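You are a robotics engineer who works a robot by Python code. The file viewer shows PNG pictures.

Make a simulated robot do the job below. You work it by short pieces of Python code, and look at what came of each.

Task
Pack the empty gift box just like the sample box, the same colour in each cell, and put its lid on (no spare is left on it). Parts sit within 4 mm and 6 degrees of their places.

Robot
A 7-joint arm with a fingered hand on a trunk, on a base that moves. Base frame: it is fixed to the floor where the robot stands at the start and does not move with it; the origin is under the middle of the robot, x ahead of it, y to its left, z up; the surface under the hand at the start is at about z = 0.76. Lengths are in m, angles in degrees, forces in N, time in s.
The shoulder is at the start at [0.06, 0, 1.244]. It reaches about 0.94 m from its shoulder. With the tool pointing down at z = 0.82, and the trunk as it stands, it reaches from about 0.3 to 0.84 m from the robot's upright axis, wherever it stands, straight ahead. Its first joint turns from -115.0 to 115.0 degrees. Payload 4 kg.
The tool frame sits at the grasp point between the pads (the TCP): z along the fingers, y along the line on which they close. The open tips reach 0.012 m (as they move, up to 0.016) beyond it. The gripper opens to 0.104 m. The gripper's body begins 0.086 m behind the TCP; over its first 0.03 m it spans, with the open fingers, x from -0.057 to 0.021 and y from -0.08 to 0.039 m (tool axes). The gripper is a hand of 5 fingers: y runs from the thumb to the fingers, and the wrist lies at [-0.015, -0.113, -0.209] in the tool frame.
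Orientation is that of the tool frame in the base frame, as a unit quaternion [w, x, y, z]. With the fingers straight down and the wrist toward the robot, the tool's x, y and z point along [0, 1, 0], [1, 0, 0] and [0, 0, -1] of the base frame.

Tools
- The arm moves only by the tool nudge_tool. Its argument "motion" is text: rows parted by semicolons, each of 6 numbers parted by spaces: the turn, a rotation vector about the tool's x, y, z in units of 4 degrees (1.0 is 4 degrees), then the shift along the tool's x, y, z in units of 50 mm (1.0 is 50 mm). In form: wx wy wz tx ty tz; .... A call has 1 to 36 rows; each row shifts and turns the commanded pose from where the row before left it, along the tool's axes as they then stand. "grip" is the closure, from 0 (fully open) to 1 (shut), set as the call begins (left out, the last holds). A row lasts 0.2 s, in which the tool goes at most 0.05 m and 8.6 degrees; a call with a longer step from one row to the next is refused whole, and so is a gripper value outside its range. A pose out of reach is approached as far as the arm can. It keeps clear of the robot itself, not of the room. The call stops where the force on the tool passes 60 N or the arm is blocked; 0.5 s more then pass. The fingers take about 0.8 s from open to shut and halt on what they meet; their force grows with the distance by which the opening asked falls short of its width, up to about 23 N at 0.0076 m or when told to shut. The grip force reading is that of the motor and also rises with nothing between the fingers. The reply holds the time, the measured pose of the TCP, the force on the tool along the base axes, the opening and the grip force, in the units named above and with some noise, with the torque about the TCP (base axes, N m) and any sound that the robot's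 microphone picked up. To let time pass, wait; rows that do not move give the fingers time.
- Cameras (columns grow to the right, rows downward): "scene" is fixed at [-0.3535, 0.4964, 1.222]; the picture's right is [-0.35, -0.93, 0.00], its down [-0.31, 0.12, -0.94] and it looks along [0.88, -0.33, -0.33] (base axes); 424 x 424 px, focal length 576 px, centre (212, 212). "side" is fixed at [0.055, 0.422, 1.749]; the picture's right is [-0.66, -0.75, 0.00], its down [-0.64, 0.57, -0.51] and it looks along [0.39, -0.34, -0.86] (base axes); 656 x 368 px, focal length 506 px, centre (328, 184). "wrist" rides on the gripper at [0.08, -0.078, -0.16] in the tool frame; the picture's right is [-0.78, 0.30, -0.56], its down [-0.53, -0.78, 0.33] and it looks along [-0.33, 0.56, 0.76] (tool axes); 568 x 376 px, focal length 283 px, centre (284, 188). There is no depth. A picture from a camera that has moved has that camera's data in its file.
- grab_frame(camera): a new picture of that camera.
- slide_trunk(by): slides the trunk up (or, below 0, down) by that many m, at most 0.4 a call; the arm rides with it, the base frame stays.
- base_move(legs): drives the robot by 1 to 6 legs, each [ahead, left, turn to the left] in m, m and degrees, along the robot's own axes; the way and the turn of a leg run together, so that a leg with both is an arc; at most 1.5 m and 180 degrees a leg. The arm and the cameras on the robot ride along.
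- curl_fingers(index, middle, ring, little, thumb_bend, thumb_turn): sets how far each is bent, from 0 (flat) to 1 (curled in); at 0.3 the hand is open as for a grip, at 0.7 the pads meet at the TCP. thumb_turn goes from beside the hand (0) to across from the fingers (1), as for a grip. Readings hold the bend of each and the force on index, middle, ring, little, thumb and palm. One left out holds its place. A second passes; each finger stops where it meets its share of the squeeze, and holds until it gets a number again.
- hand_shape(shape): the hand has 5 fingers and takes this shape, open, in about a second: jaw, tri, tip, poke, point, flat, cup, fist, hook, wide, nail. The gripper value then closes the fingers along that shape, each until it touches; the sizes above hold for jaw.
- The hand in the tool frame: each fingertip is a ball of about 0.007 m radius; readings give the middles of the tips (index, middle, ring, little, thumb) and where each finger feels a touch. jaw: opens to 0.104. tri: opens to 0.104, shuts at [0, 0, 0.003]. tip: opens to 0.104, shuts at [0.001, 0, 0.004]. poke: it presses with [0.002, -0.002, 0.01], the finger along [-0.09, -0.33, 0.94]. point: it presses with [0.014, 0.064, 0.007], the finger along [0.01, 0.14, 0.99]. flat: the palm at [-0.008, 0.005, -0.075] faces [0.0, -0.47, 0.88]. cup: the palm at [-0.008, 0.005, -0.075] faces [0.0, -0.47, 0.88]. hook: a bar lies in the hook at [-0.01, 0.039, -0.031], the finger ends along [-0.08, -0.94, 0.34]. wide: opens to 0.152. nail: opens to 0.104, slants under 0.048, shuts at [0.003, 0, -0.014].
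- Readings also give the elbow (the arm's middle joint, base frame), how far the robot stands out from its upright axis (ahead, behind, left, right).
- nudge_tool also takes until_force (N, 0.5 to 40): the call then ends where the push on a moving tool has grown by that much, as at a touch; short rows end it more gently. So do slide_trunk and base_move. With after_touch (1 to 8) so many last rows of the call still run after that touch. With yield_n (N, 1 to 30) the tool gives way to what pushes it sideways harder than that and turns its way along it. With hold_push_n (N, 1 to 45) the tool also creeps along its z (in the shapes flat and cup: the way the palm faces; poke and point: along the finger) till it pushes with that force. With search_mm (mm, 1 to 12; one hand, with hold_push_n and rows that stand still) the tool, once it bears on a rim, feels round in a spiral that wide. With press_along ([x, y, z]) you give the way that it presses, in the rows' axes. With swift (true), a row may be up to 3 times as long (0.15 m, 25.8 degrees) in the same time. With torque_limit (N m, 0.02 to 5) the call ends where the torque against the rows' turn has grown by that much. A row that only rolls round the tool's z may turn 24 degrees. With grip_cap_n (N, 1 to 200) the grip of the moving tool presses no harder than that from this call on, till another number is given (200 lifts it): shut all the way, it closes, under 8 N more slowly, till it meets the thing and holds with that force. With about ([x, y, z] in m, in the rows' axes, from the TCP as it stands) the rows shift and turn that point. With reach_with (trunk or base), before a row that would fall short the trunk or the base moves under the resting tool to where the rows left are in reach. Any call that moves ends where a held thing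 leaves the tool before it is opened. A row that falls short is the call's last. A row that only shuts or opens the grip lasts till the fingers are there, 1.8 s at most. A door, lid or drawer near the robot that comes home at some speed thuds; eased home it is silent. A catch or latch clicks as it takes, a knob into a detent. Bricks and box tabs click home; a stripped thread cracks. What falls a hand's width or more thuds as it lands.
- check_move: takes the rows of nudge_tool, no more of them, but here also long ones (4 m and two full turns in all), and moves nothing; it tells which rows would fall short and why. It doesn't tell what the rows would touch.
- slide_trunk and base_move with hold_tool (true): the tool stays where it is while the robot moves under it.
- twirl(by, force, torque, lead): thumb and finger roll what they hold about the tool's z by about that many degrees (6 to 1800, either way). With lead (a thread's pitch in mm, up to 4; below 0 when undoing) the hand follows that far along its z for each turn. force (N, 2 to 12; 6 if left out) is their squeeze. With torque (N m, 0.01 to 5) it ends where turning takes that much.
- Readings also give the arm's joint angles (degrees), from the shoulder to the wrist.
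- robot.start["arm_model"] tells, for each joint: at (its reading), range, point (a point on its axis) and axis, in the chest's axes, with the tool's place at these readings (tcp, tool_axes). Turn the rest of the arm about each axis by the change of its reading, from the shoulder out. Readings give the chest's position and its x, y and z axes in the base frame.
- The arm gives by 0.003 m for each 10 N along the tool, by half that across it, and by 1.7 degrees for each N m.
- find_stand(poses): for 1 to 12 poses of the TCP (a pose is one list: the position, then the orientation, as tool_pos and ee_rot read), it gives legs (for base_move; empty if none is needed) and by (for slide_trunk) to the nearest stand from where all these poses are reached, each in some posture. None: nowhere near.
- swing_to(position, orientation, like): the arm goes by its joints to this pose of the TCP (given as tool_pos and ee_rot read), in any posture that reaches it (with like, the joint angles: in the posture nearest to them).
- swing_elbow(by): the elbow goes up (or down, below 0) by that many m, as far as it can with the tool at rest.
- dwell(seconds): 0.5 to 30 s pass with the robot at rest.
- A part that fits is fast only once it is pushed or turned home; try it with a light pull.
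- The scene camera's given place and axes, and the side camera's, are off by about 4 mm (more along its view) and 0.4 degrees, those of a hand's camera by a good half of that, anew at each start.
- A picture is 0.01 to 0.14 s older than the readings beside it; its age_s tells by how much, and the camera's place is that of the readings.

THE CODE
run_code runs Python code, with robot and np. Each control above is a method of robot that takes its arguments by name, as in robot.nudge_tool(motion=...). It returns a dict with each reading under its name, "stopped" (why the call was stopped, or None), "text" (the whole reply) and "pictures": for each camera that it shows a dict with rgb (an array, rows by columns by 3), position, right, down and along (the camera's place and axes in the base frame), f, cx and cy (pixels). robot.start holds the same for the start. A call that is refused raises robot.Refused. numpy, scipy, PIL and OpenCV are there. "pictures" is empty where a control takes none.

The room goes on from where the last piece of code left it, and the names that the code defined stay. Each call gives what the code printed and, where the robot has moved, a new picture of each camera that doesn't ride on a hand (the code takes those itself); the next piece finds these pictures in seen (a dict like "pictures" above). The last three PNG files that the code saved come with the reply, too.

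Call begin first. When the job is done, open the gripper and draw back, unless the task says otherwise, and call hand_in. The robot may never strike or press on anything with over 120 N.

Request:
begin()

```text
The code runs in /workdir/runs/start0.
time: 0.0
tool_pos: [0.4201, -0.2063, 1.0472]
ee_rot: [-0.001, 0.707, 0.707, -0.001]
wrist_force: [0.2, 0.2, -0.1]
torque: [0.0, -0.01, 0.0]
gripper_width: 0.1035
gripper_force: 0.1
shape: jaw
bend: [0.3, 0.3, 0.3, 0.3, 0.3, 0.97]
finger forces: [0.1, 0.1, 0.1, 0.1, 0.1, 0.0]
fingertips: [[0.0066, 0.0582, 0.0032], [-0.0116, 0.0584, 0.0038], [-0.0279, 0.0586, -0.0003], [-0.0426, 0.0571, -0.0189], [0.0002, -0.0588, 0.0016]]
joint angles: [24.8, 27.4, -19.6, 123.5, -88.4, -31.6, 57.2]
elbow: [0.2034, -0.0662, 1.555]
trunk travel left (down, up): [-0.824, 0.166]
robot x, y, heading: [0.0019, -0.0012, 0.0]
stands out: [0.497, 0.276, 0.276, 0.281]
chest position: [0.001, -0.0011, 1.2445]
chest axes: [[1.0, 0.0, -0.001], [0.0, 1.0, 0.0001], [0.001, -0.0001, 1.0]]
at 0 s; pictures: scene, side
```

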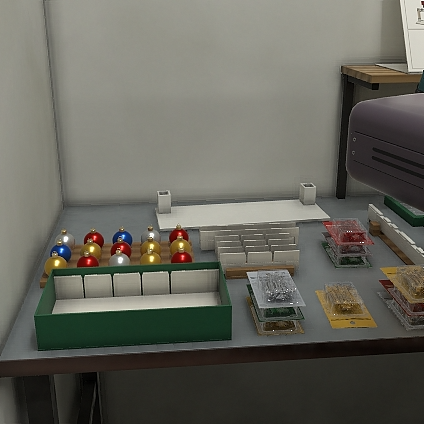

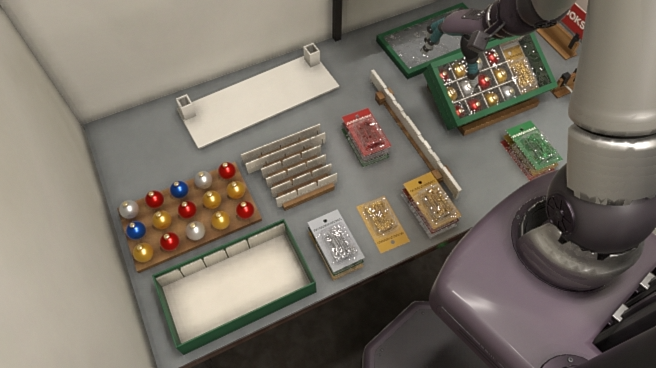

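```python
from PIL import Image
import json
print({k:v for k,v in robot.start.items() if k not in ('pictures','text')})
def save(p,name,s=2,crop=None):
    im=Image.fromarray(p['rgb'])
    if crop: im=im.crop(crop)
    im=im.resize((int(im.width*s),int(im.height*s)),Image.LANCZOS); im.save(name)
for c in ['scene','side','wrist']:
    r=robot.grab_frame(camera=c)
    p=r['pictures'][c]
    print({k:v for k,v in p.items() if k!='rgb'})
    save(p,c+'.png',2.5)
```

```text
{'stopped': None, 'time': 0.0, 'tool_pos': [0.4201, -0.2063, 1.0472], 'ee_rot': [-0.001, 0.707, 0.707, -0.001], 'wrist_force': [0.2, 0.2, -0.1], 'torque': [0.0, -0.01, 0.0], 'gripper_width': 0.1035, 'gripper_force': 0.1, 'shape': 'jaw', 'bend': [0.3, 0.3, 0.3, 0.3, 0.3, 0.97], 'finger forces': [0.1, 0.1, 0.1, 0.1, 0.1, 0.0], 'fingertips': [[0.0066, 0.0582, 0.0032], [-0.0116, 0.0584, 0.0038], [-0.0279, 0.0586, -0.0003], [-0.0426, 0.0571, -0.0189], [0.0002, -0.0588, 0.0016]], 'joint angles': [24.8, 27.4, -19.6, 123.5, -88.4, -31.6, 57.2], 'elbow': [0.2034, -0.0662, 1.555], 'trunk travel left (down, up)': [-0.824, 0.166], 'robot x, y, heading': [0.0019, -0.0012, 0.0], 'stands out': [0.497, 0.276, 0.276, 0.281], 'chest position': [0.001, -0.0011, 1.2445], 'chest axes': [[1.0, 0.0, -0.001], [0.0, 1.0, 0.0001], [0.001, -0.0001, 1.0]], 'arm_model': {'at': [24.77, 27.4, -19.62, 123.45, -88.43, -31.61, 57.18], 'range': [[-112.0, 112.0], [-18.0, 155.0], [-147.0, 147.0], [2.0, 152.0], [-164.0, 164.0], [-115.0, 115.0], [-172.0, 172.0]], 'point': [[0.0588, 0.0001, -0.0998], [0.0587, 0.0001, 0.0002], [0.1025, -0.0202, 0.0934], [0.2046, -0.0674, 0.3111], [0.2367, -0.1167, 0.2158], [0.305, -0.2216, 0.0133], [0.3472, -0.2216, -0.0426]], 'axis': [[0.001, -0.0001, -1.0], [0.419, 0.908, 0.0004], [0.417, -0.1928, 0.8882], [0.6655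, 0.7304, -0.1539], [0.2867, -0.4405, -0.8508], [-0.6706, 0.5419, -0.5066], [0.6027, 0.0, -0.7979]], 'slides': [False, False, False, False, False, False, False], 'tcp': [0.4187, -0.2066, -0.1958], 'tool_axes': [[-0.0001, 1.0, -0.0001], [1.0, 0.0001, 0.0012], [0.0012, -0.0001, -1.0]]}}
{'position': array([-0.3535,  0.4964,  1.222 ]), 'right': array([-0.3548, -0.9349,  0.    ]), 'down': array([-0.3106,  0.1179, -0.9432]), 'along': array([ 0.8818, -0.3346, -0.3322]), 'f': 575.5, 'cx': 212.0, 'cy': 212.0, 'age_s': 0.096}
{'position': array([0.055, 0.422, 1.749]), 'right': array([-0.6609, -0.7505,  0.    ]), 'down': array([-0.6436,  0.5669, -0.5142]), 'along': array([ 0.3859, -0.3399, -0.8577]), 'f': 505.5, 'cx': 328.0, 'cy': 184.0, 'age_s': 0.107}
{'position': array([ 0.3428, -0.1252,  1.2081]), 'right': array([ 0.2976, -0.777 ,  0.5547]), 'down': array([-0.7774, -0.5344, -0.3317]), 'along': array([ 0.5542, -0.3324, -0.7632]), 'f': 283.3, 'cx': 284.0, 'cy': 188.0, 'age_s': 0.024}
at 0 s; pictures: scene.png, side.png, wrist.png
```

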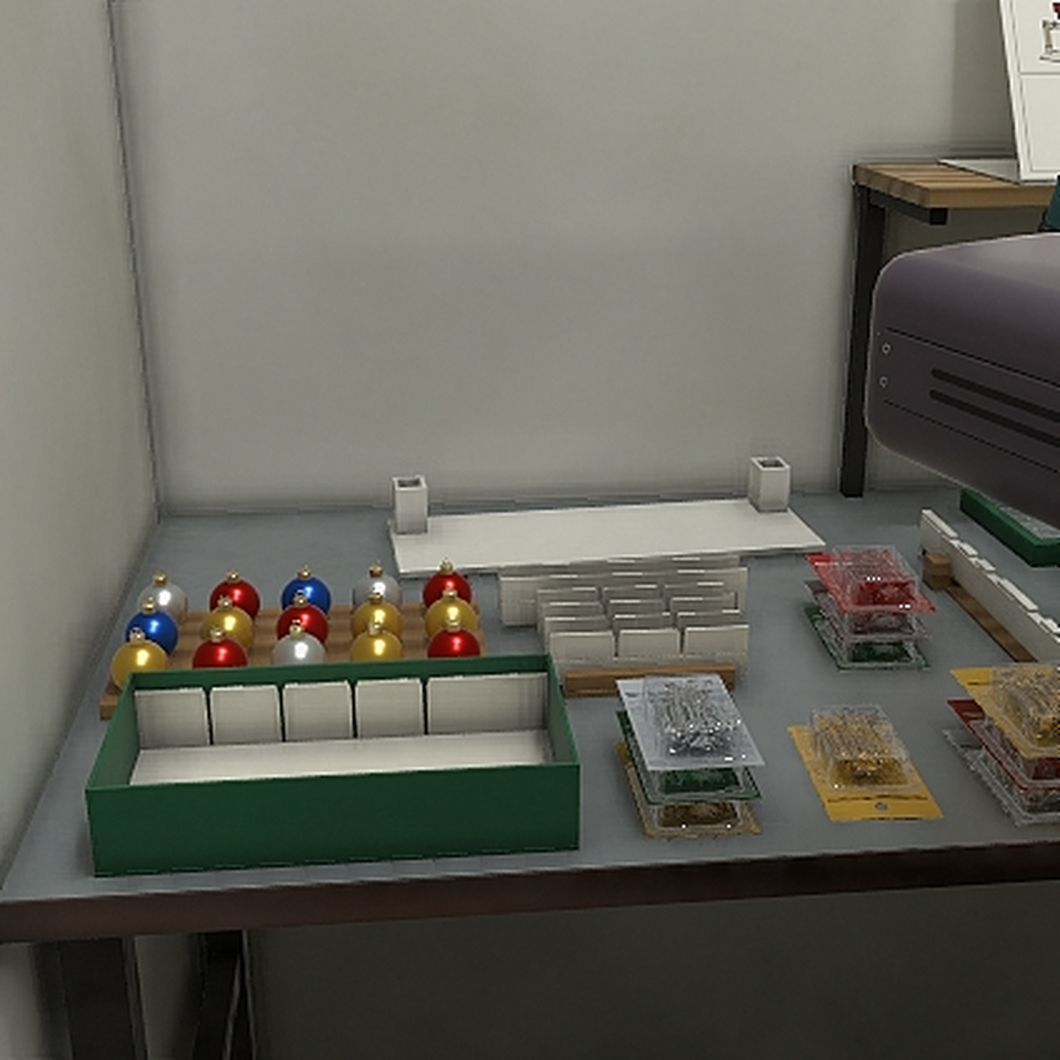

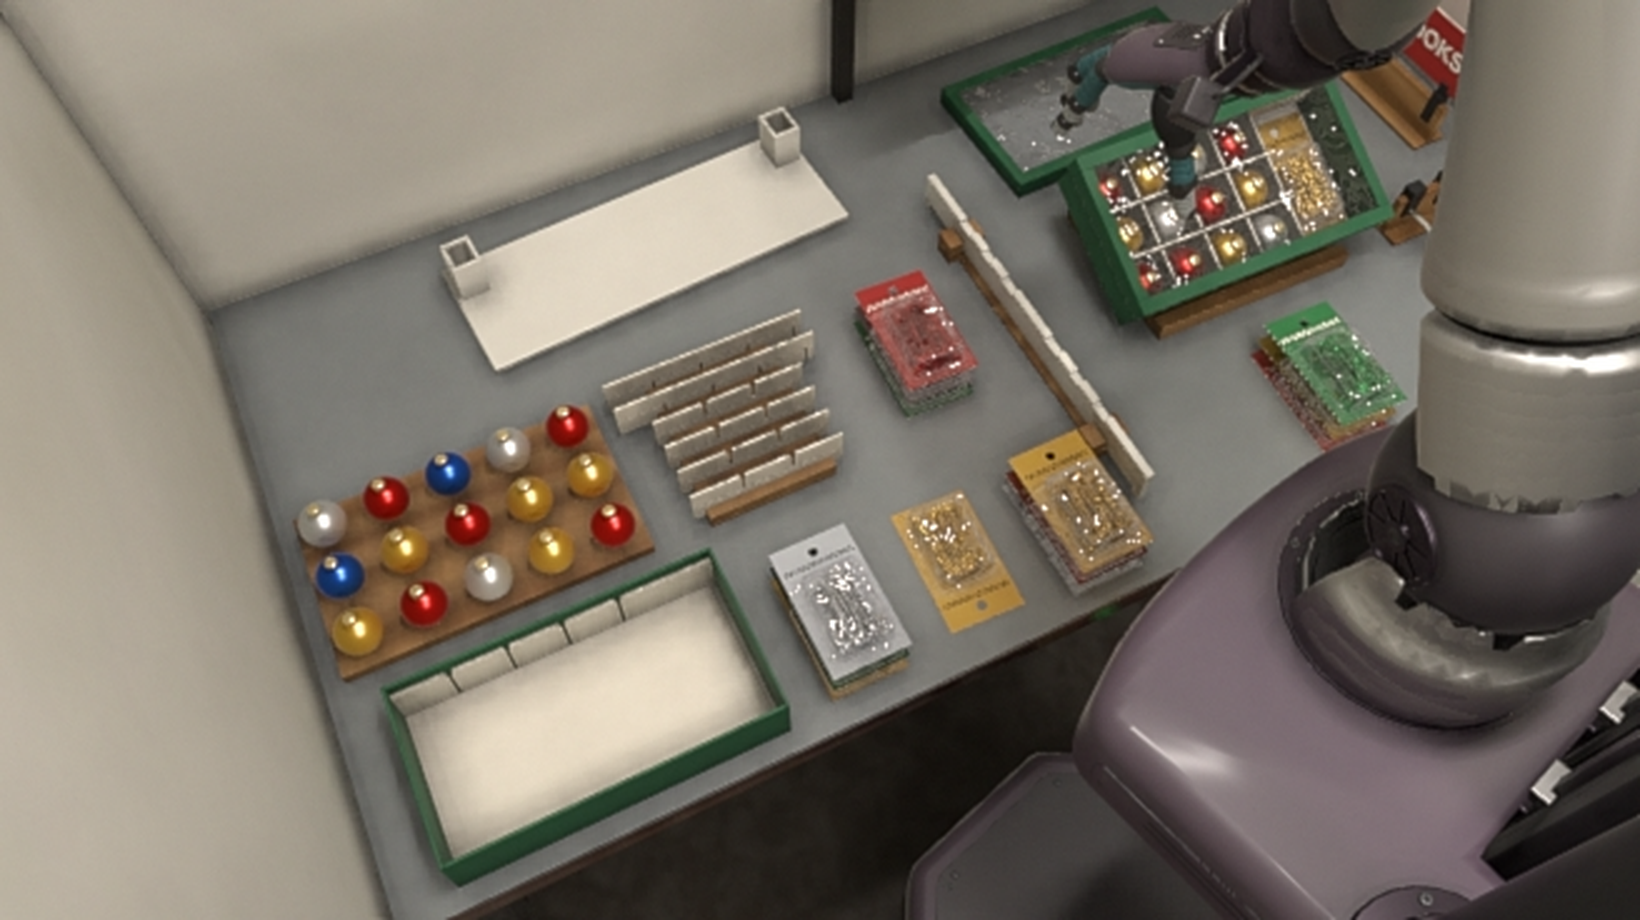

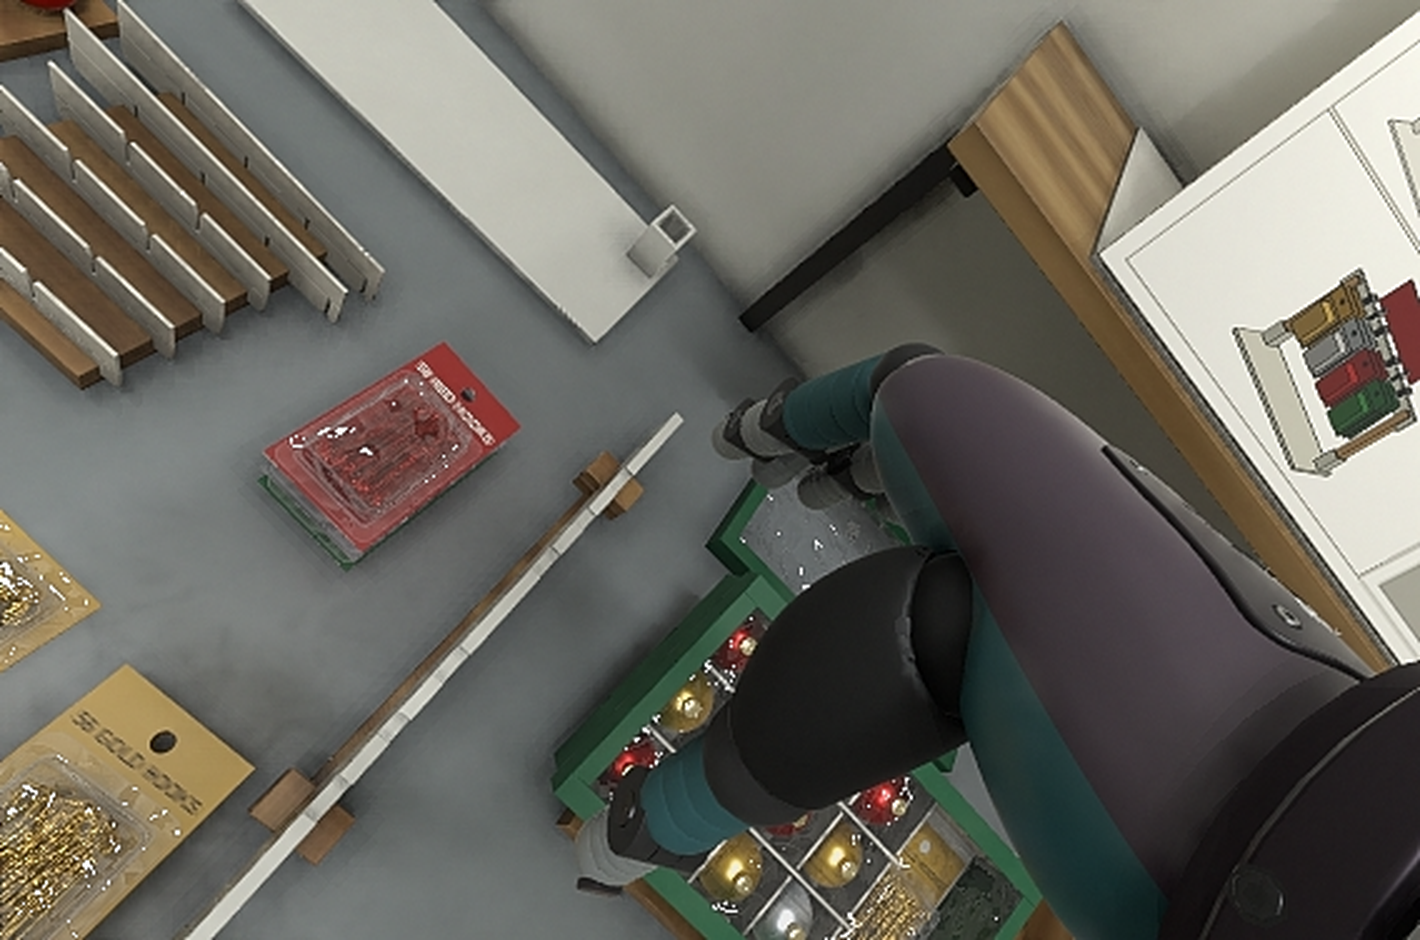

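```python
from scipy.spatial.transform import Rotation as Rot
import cv2
last=robot.start
def q2R(q): return Rot.from_quat([q[1],q[2],q[3],q[0]]).as_matrix()
def R2q(R):
    q=Rot.from_matrix(R).as_quat(); return [q[3],q[0],q[1],q[2]]
def ray(p,u,v):
    d=p['along']+p['right']*(u-p['cx'])/p['f']+p['down']*(v-p['cy'])/p['f']
    return d/np.linalg.norm(d)
def onz(p,u,v,z):
    d=ray(p,u,v); o=np.array(p['position']); return o+d*(z-o[2])/d[2]
def proj(p,X):
    d=np.asarray(X,float)-np.array(p['position']); z=d@p['along']
    return np.stack([p['cx']+p['f']*(d@p['right'])/z, p['cy']+p['f']*(d@p['down'])/z],-1)
def tri(obs):
    A=np.zeros((3,3));b=np.zeros(3)
    for p,u,v in obs:
        d=ray(p,u,v);M=np.eye(3)-np.outer(d,d);A+=M;b+=M@np.array(p['position'])
    X=np.linalg.solve(A,b)
    return X,[np.round(proj(p,X)-[u,v],1).tolist() for p,u,v in obs]
def grab(c='wrist'):
    return robot.grab_frame(camera=c)['pictures'][c]
S0=grab('side');C0=grab('scene');W0=grab('wrist')
np.set_printoptions(precision=4,suppress=True,linewidth=150)
for n,(u,v) in dict(boxNL=(460,884),boxNR=(788,730),lid=(1020,193),sample=(1160,335),stand=(500,368),tray=(345,678),rack=(712,522),green=(1340,370),wall=(215,315),post=(842,100)).items():
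    print(n,onz(S0,u/2.5,v/2.5,0.76))
print(tri([(S0,460/2.5,884/2.5),(C0,95/2.5,876/2.5)]))
print(tri([(S0,788/2.5,730/2.5),(C0,579/2.5,848/2.5)]))
print(tri([(S0,788/2.5,706/2.5),(C0,579/2.5,765/2.5)]))
print(tri([(S0,455/2.5,860/2.5),(C0,87/2.5,790/2.5)]))
print(tri([(S0,712/2.5,550/2.5),(C0,550/2.5,655/2.5)]))
print(tri([(S0,382/2.5,689/2.5),(C0,130/2.5,674/2.5)]))
```

```text
boxNL [0.3989 0.4835 0.76  ]
boxNR [0.326  0.2178 0.76  ]
lid [ 0.6059 -0.3417  0.76  ]
sample [ 0.3881 -0.3109  0.76  ]
stand [0.7785 0.1916 0.76  ]
tray [0.6018 0.4638 0.76  ]
rack [0.5152 0.1443 0.76  ]
green [ 0.2475 -0.408   0.76  ]
wall [1.0161 0.3655 0.76  ]
post [ 0.8306 -0.2934  0.76  ]
(array([0.3974, 0.4802, 0.7634]), [[1.5, -1.0], [-2.3, 0.2]])
(array([0.3229, 0.2143, 0.7661]), [[2.3, -1.0], [-3.4, 0.4]])
(array([0.3225, 0.2141, 0.821 ]), [[2.0, -0.8], [-2.8, 0.3]])
(array([0.395 , 0.4747, 0.8194]), [[-0.7, 0.4], [1.0, -0.1]])
(array([0.4644, 0.1752, 0.8236]), [[1.5, -0.6], [-2.0, 0.2]])
(array([0.5411, 0.4408, 0.8204]), [[1.8, -1.0], [-2.3, 0.1]])
at 0 s; pictures: none, as the robot has not moved
```

```python
def upd(r):
    global last
    last=r; return r
def cur():
    return np.array(last['tool_pos'],float), q2R(np.array(last['ee_rot'])/np.linalg.norm(last['ee_rot']))
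def rd():
    return upd(robot.dwell(seconds=0.5))
def st(r=None):
    r=r or last
    print('t',r['time'],'pos',r['tool_pos'],'q',r['ee_rot'],'F',r['wrist_force'],'T',r['torque'],'w',r['gripper_width'],'gf',r['gripper_force'],'stop',r['stopped'])
def rows_to(p0,R0,p1,R1,step=0.04,astep=7.0,n=None):
    rv=Rot.from_matrix(R0.T@R1).as_rotvec()
    if n is None: n=max(1,int(np.ceil(np.linalg.norm(p1-p0)/step-1e-9)),int(np.ceil(np.degrees(np.linalg.norm(rv))/astep-1e-9)))
    rows=[];R=R0.copy();dR=Rot.from_rotvec(rv/n).as_matrix()
    for i in range(n):
        t=R.T@((p1-p0)/n)
        rows.append(np.r_[np.degrees(rv/n)/4,t/0.05]);R=R@dR
    return rows
def fmt(rows): return '; '.join(' '.join('%.5f'%x for x in r) for r in rows)
def go(p1,R1=None,step=0.04,astep=7.0,check=False,**kw):
    p0,R0=cur(); p1=np.array(p1,float)
    if R1 is None: R1=R0
    rows=rows_to(p0,R0,p1,R1,step,astep)
    if check:
        return robot.check_move(motion=fmt(rows[:36]))['text']
    for i in range(0,len(rows),36):
        r=upd(robot.nudge_tool(motion=fmt(rows[i:i+36]),**kw))
        if r['stopped']: print('STOPPED',r['stopped']);break
    return r
p0,R0=cur()
CP=R0.T@(W0['position']-p0); CR=R0.T@np.stack([W0['right'],W0['down'],W0['along']],1)
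print(CP,CR)
Rdown=np.array([[0,1,0],[1,0,0],[0,0,-1.]])
def Rz(a): return Rot.from_euler('z',a,degrees=True).as_matrix()
def Rx(a): return Rot.from_euler('x',a,degrees=True).as_matrix()
def Ry(a): return Rot.from_euler('y',a,degrees=True).as_matrix()
r=go([0.33,-0.46,1.05],Rdown); st(); print(r['text']); print(r['pictures'].keys())
W1=grab(); save(W1,'w.png',2.5)
S1=grab('side'); save(S1,'s.png',5,(360,0,656,200))
```

```text
[ 0.0811 -0.0778 -0.1607] [[-0.777  -0.5344 -0.3324]
 [ 0.296  -0.7765  0.5564]
 [-0.5555  0.3339  0.7616]]
t 2.8 pos [0.3304, -0.46, 1.0493] q [-0.001, 0.707, 0.707, 0.0] F [0.5, -0.6, 0.3] T [-0.01, -0.02, 0.0] w 0.1035 gf 0.1 stop None
time: 2.8
tool_pos: [0.3304, -0.46, 1.0493]
ee_rot: [-0.001, 0.707, 0.707, 0.0]
wrist_force: [0.5, -0.6, 0.3]
torque: [-0.01, -0.02, 0.0]
gripper_width: 0.1035
gripper_force: 0.1
shape: jaw
bend: [0.3, 0.3, 0.3, 0.3, 0.3, 0.97]
finger forces: [0.0, 0.0, 0.0, 0.0, 0.0, 0.1]
fingertips: [[0.0066, 0.0582, 0.0032], [-0.0116, 0.0584, 0.0038], [-0.0279, 0.0586, -0.0003], [-0.0426, 0.0571, -0.0189], [0.0002, -0.0588, 0.0016]]
joint angles: [50.6, 48.0, -31.1, 89.0, -107.3, -61.2, 63.1]
elbow: [0.2281, -0.2014, 1.4795]
joints allow a turn about the tool's z of: [70.0, -280.0]
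trunk travel left (down, up): [-0.824, 0.166]
robot x, y, heading: [0.0019, -0.0012, 0.0]
stands out: [0.406, 0.276, 0.276, 0.53]
chest position: [0.0015, -0.0004, 1.2446]
chest axes: [[1.0, 0.0, -0.0009], [0.0, 1.0, 0.001], [0.0009, -0.001, 1.0]]
dict_keys([])
at 3 s; pictures: scene, side, w.png, s.png
```

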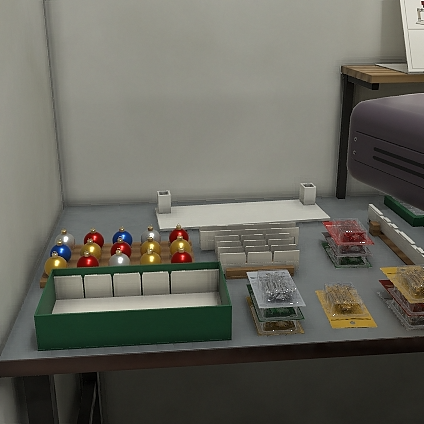

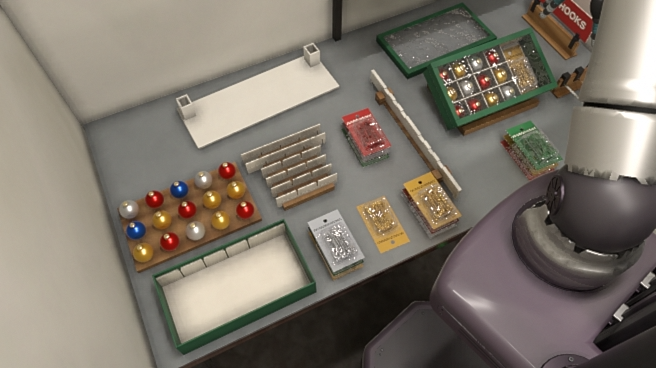

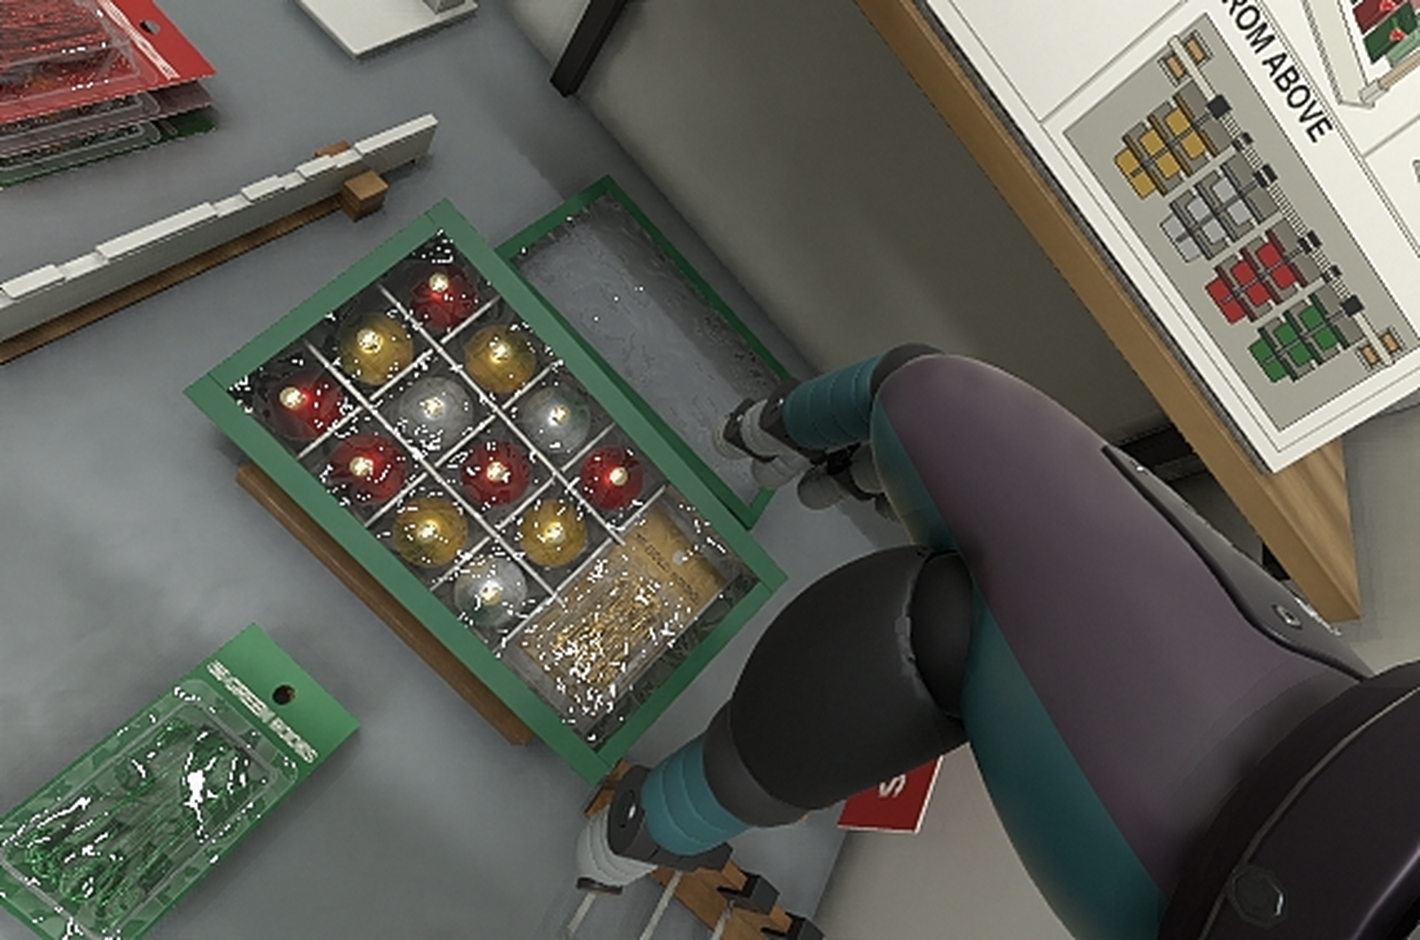

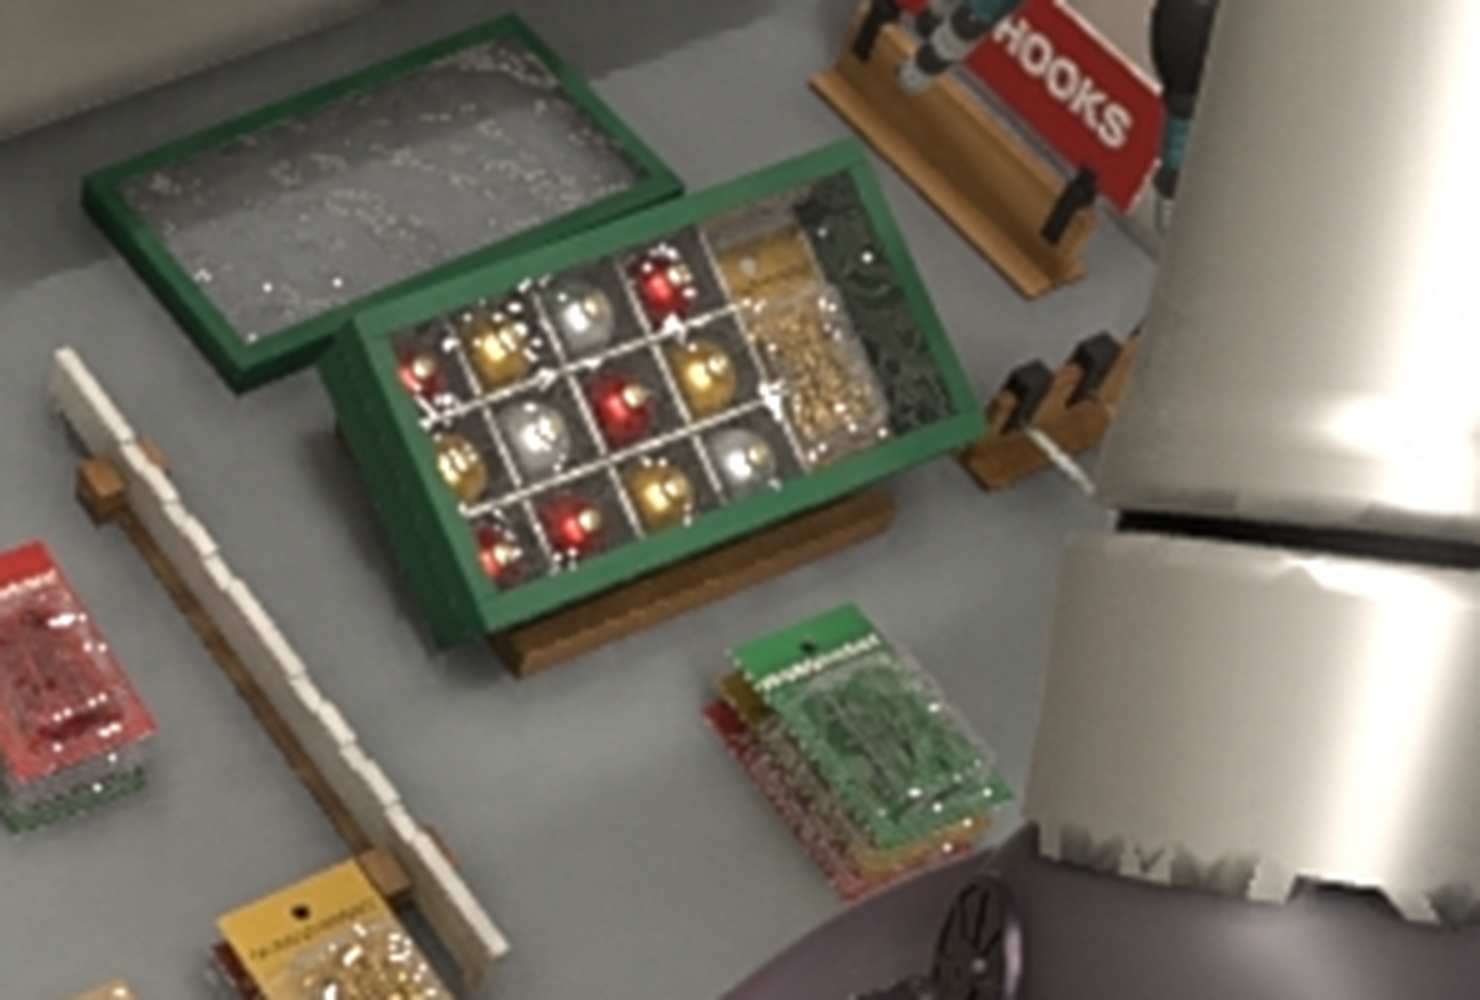

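```python
R1=Ry(-40)@Rdown
print(go([0.36,-0.42,1.12],R1,check=True))
r=go([0.36,-0.42,1.12],R1); st()
W2=grab(); save(W2,'w.png',2.5)
```

```text
every row is in reach
fingertips at the last pose, as now bent (base frame): [[0.405, -0.414, 1.156], [0.407, -0.431, 1.156], [0.404, -0.448, 1.159], [0.39, -0.463, 1.173], [0.315, -0.42, 1.082]]
t 4.6 pos [0.3597, -0.4205, 1.1208] q [0.243, 0.664, 0.664, 0.244] F [0.4, 0.6, 0.5] T [-0.05, -0.04, 0.0] w 0.1038 gf 0.0 stop None
at 5 s; pictures: scene, side, w.png
```

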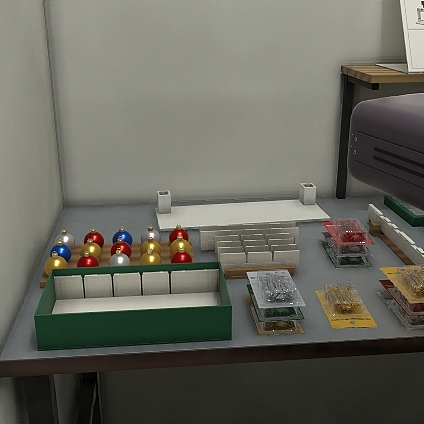

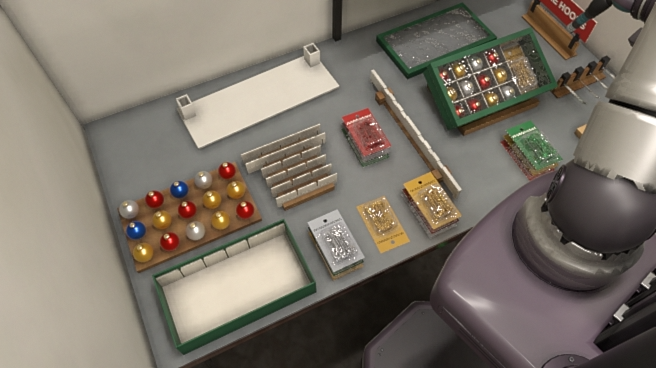

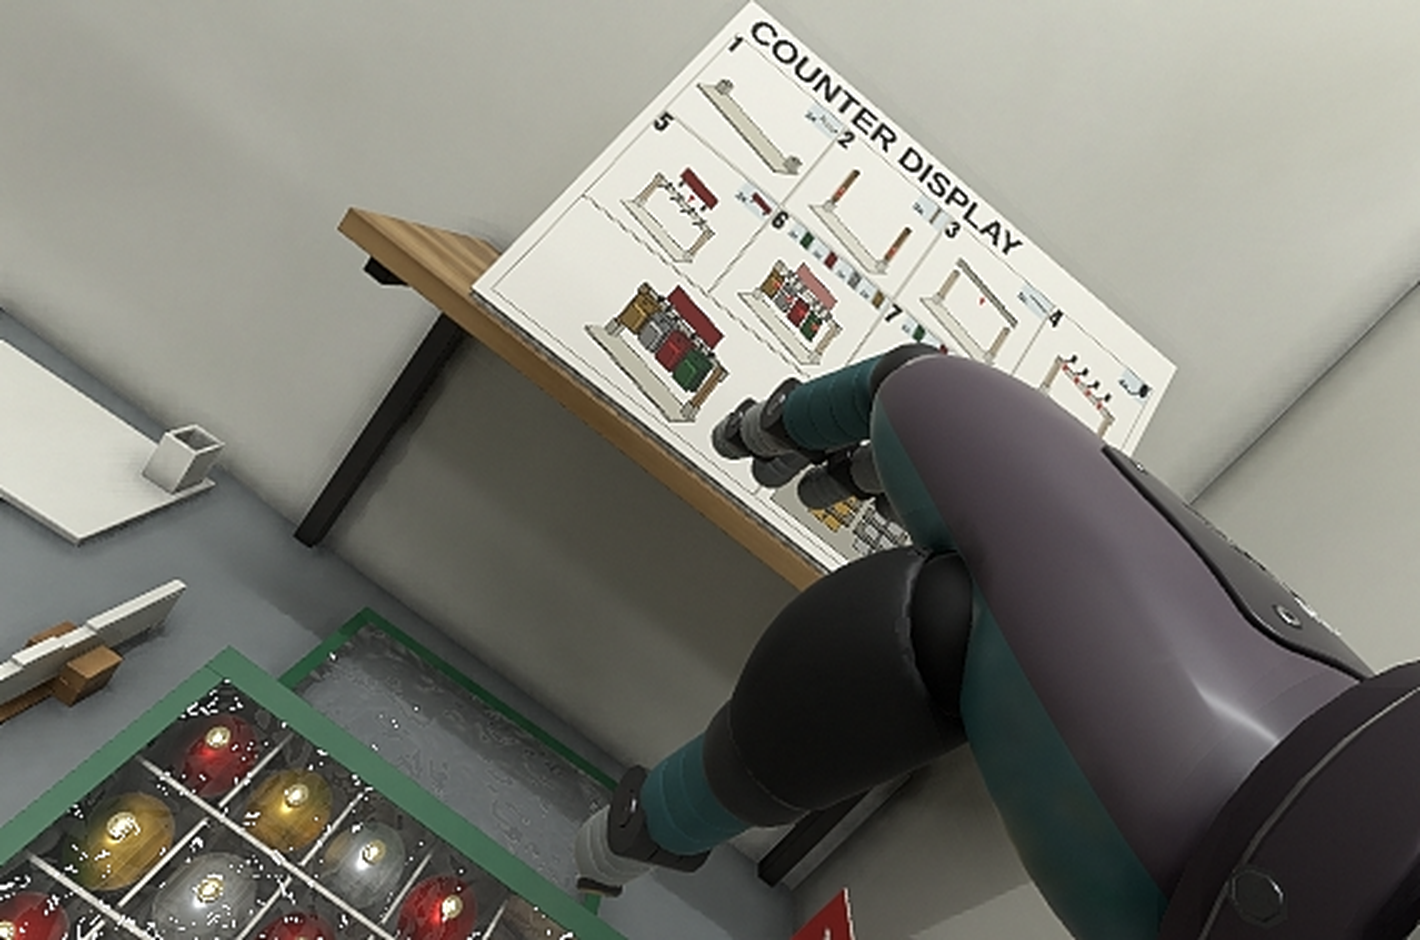

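```python
r=go([0.36,-0.48,1.05],Rdown)
r=go([0.38,-0.48,0.98],Rdown); st()
W3=grab(); save(W3,'w.png',4,(0,30,340,376))
save(W1,'w1.png',5,(60,60,330,330))
```

```text
t 7.4 pos [0.3794, -0.4785, 0.9808] q [0.002, 0.708, 0.706, 0.001] F [0.3, 0.4, -0.2] T [-0.03, 0.02, 0.02] w 0.1038 gf 0.1 stop None
at 7 s; pictures: scene, side, w.png, w1.png
```

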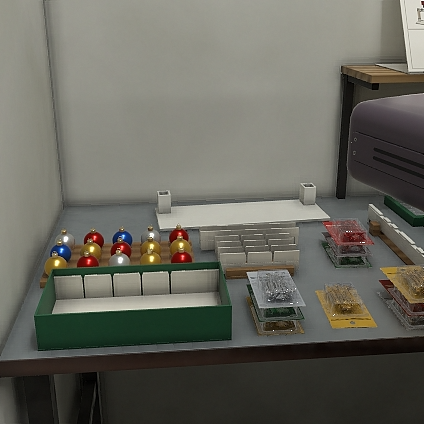

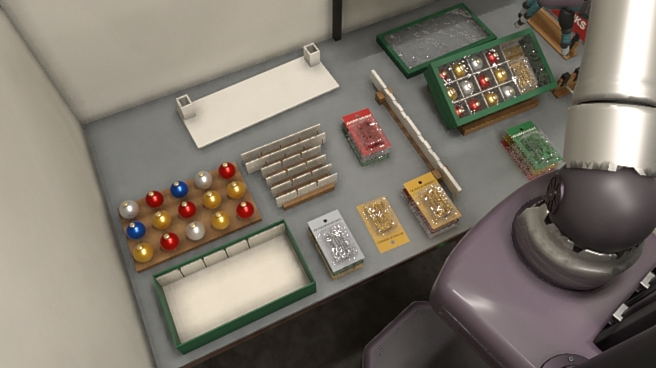

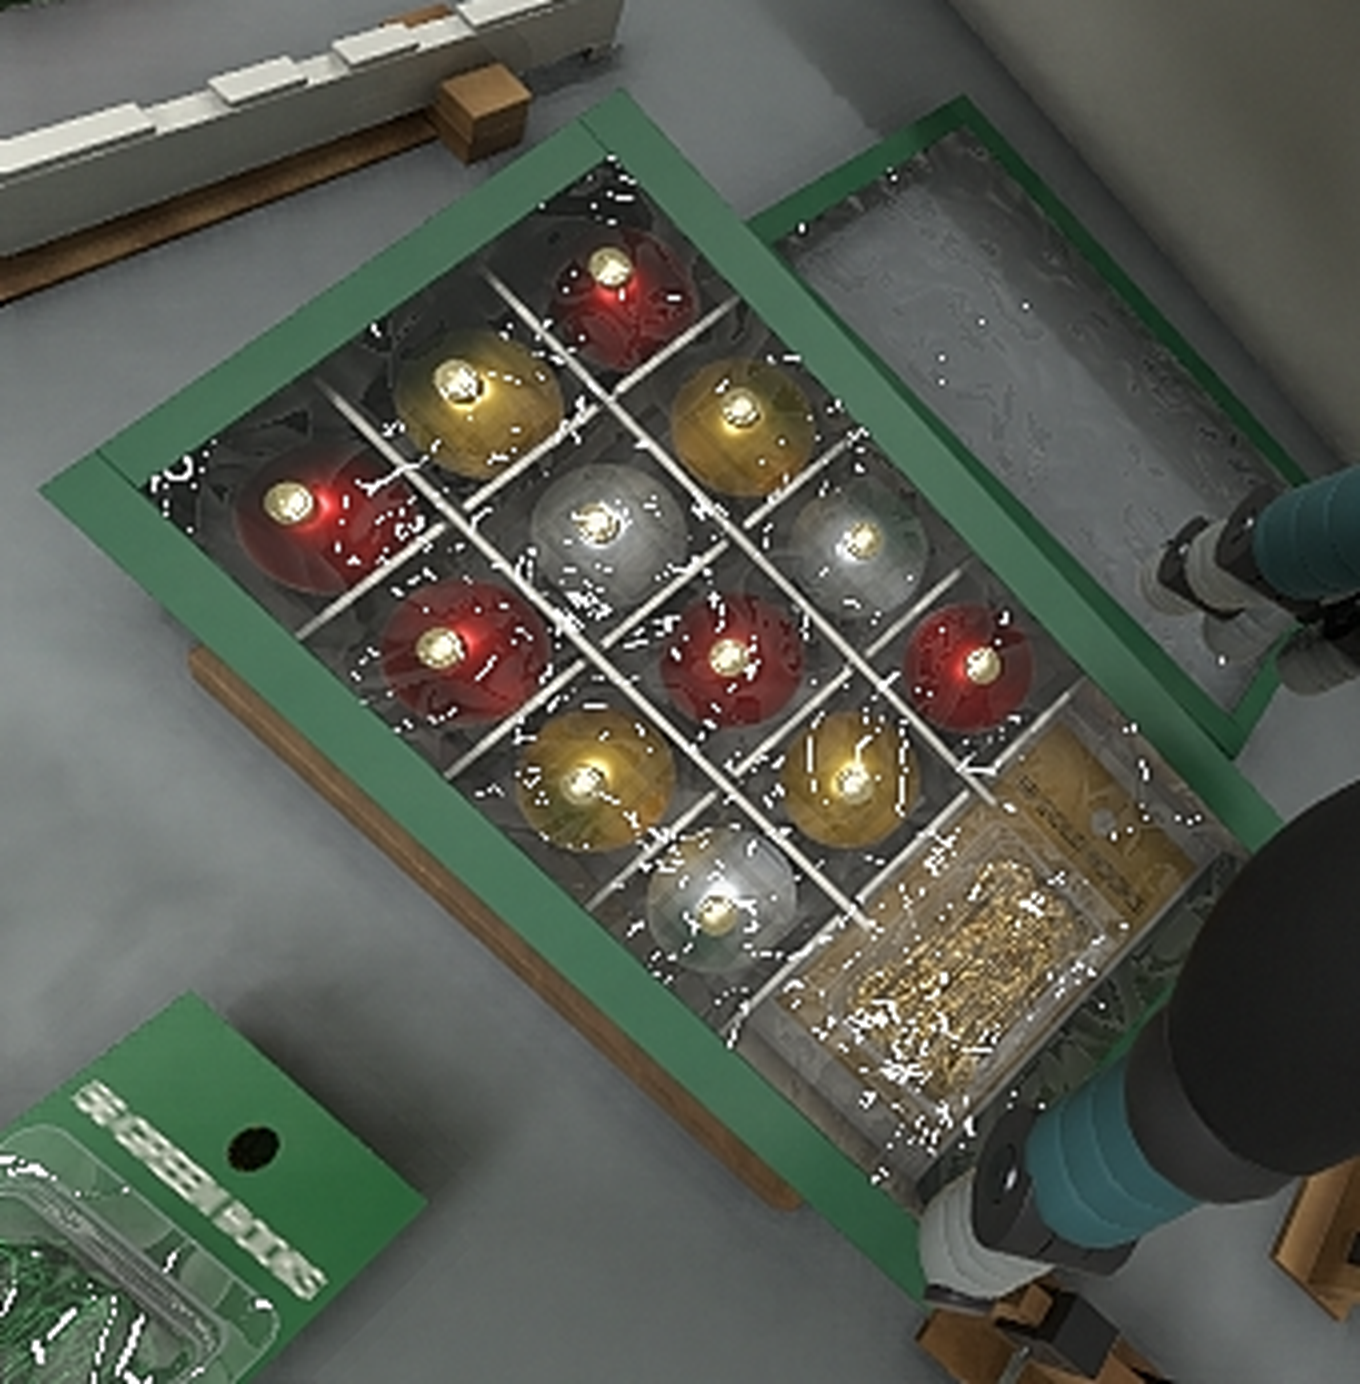

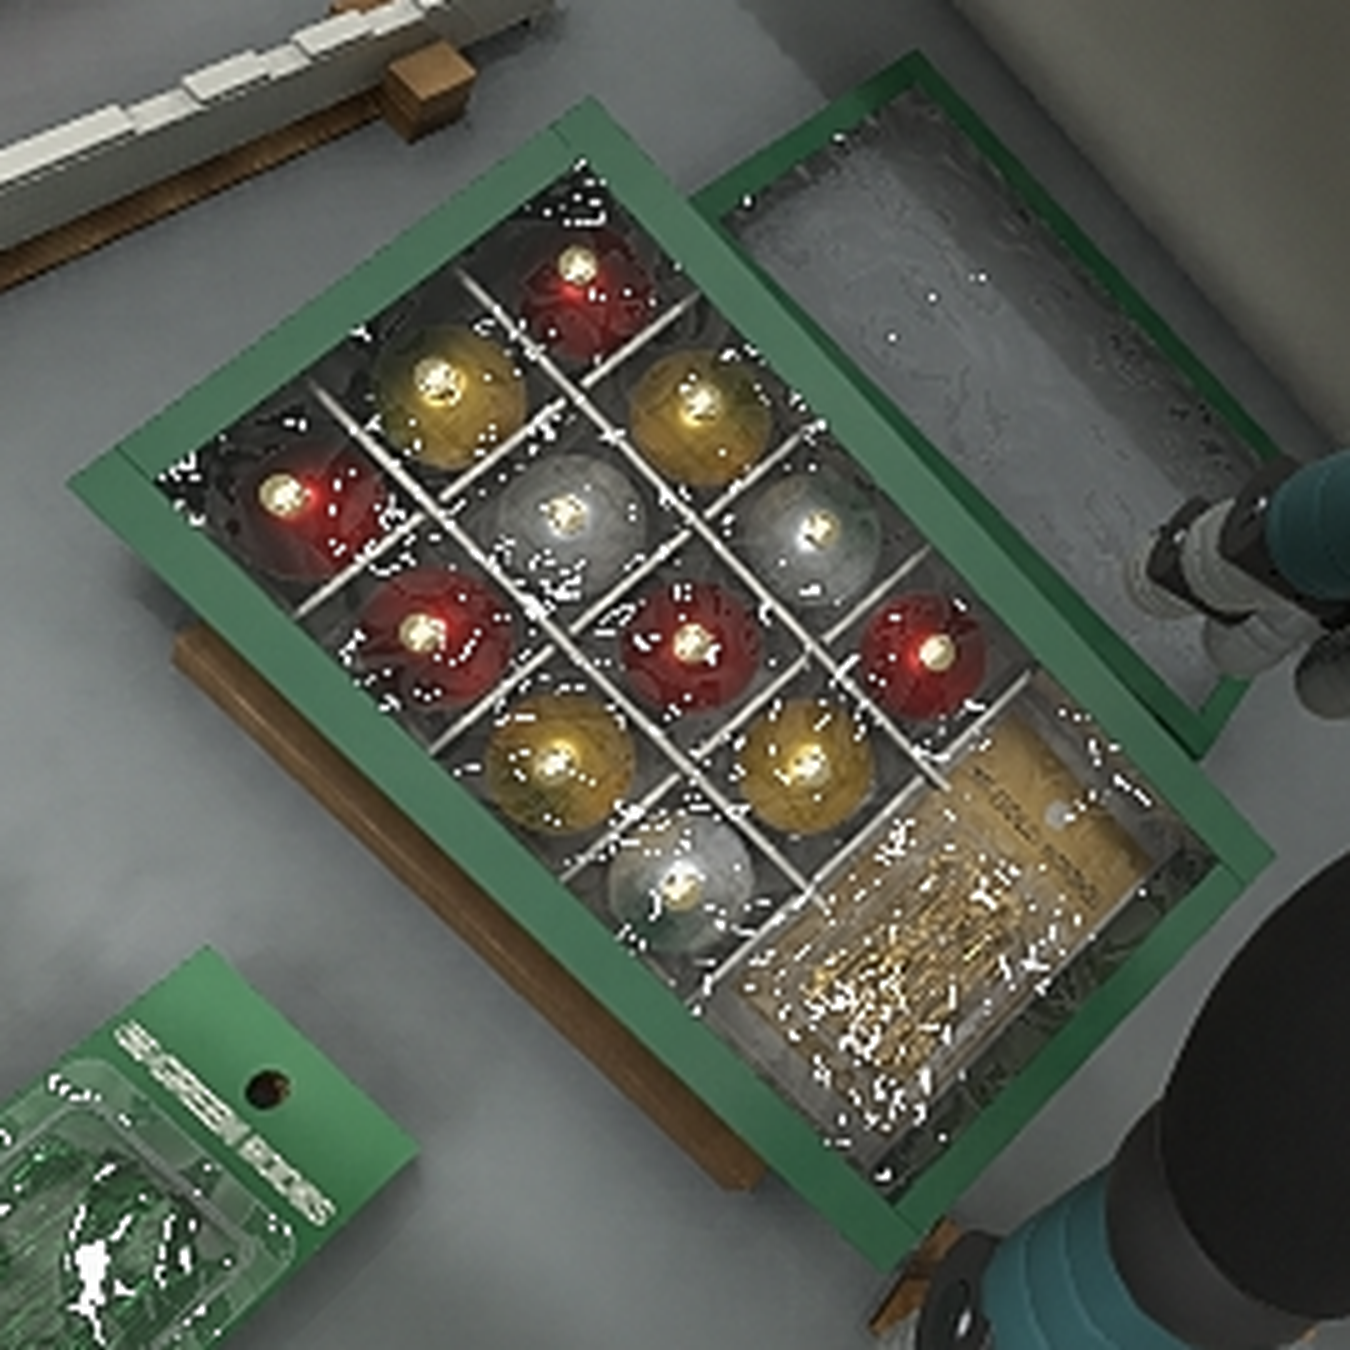

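```python
YAW=-15.6
RT=Rz(YAW)
views={}
r=go([0.38,-0.40,1.03],Rdown)
r=go([0.36,-0.10,0.98],RT@Rdown); st()
views['a']=grab(); save(views['a'],'a.png',2.5)
r=go([0.50,0.0,0.97],RT@Rdown); st()
views['b']=grab(); save(views['b'],'b.png',2.5)
r=go([0.42,0.22,0.97],RT@Rdown); st()
views['c']=grab(); save(views['c'],'c.png',2.5)
print(r['text'])
```

```text
t 11.5 pos [0.3591, -0.1007, 0.9809] q [0.002, 0.797, 0.604, -0.001] F [0.3, 0.4, -0.4] T [-0.02, 0.02, 0.0] w 0.1038 gf 0.2 stop None
t 13.8 pos [0.5007, -0.0011, 0.971] q [0.0, 0.797, 0.604, 0.001] F [-0.2, 0.1, -0.2] T [-0.03, 0.01, -0.02] w 0.1038 gf 0.0 stop None
t 15.5 pos [0.4172, 0.221, 0.9694] q [0.001, 0.795, 0.607, 0.0] F [0.0, -0.8, -0.5] T [0.01, 0.02, 0.01] w 0.1038 gf 0.0 stop None
time: 15.5
tool_pos: [0.4172, 0.221, 0.9694]
ee_rot: [0.001, 0.795, 0.607, 0.0]
wrist_force: [0.0, -0.8, -0.5]
torque: [0.01, 0.02, 0.01]
gripper_width: 0.1038
gripper_force: 0.0
shape: jaw
bend: [0.3, 0.3, 0.3, 0.3, 0.3, 0.97]
finger forces: [0.0, 0.0, 0.0, 0.1, 0.0, 0.0]
fingertips: [[0.0066, 0.0582, 0.0032], [-0.0116, 0.0584, 0.0038], [-0.0279, 0.0586, -0.0003], [-0.0426, 0.0571, -0.0189], [0.0002, -0.0588, 0.0016]]
joint angles: [-85.5, 55.0, -48.8, 121.0, 52.1, 3.8, 20.7]
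elbow: [0.0847, 0.2871, 1.4423]
joints allow a turn about the tool's z of: [170.0, -80.0]
trunk travel left (down, up): [-0.824, 0.166]
robot x, y, heading: [0.0019, -0.0012, 0.0]
stands out: [0.492, 0.276, 0.364, 0.276]
chest position: [0.0002, 0.0017, 1.2437]
chest axes: [[1.0, -0.0001, -0.0007], [0.0001, 1.0, -0.0019], [0.0007, 0.0019, 1.0]]
at 16 s; pictures: scene, side, a.png, b.png, c.png
```

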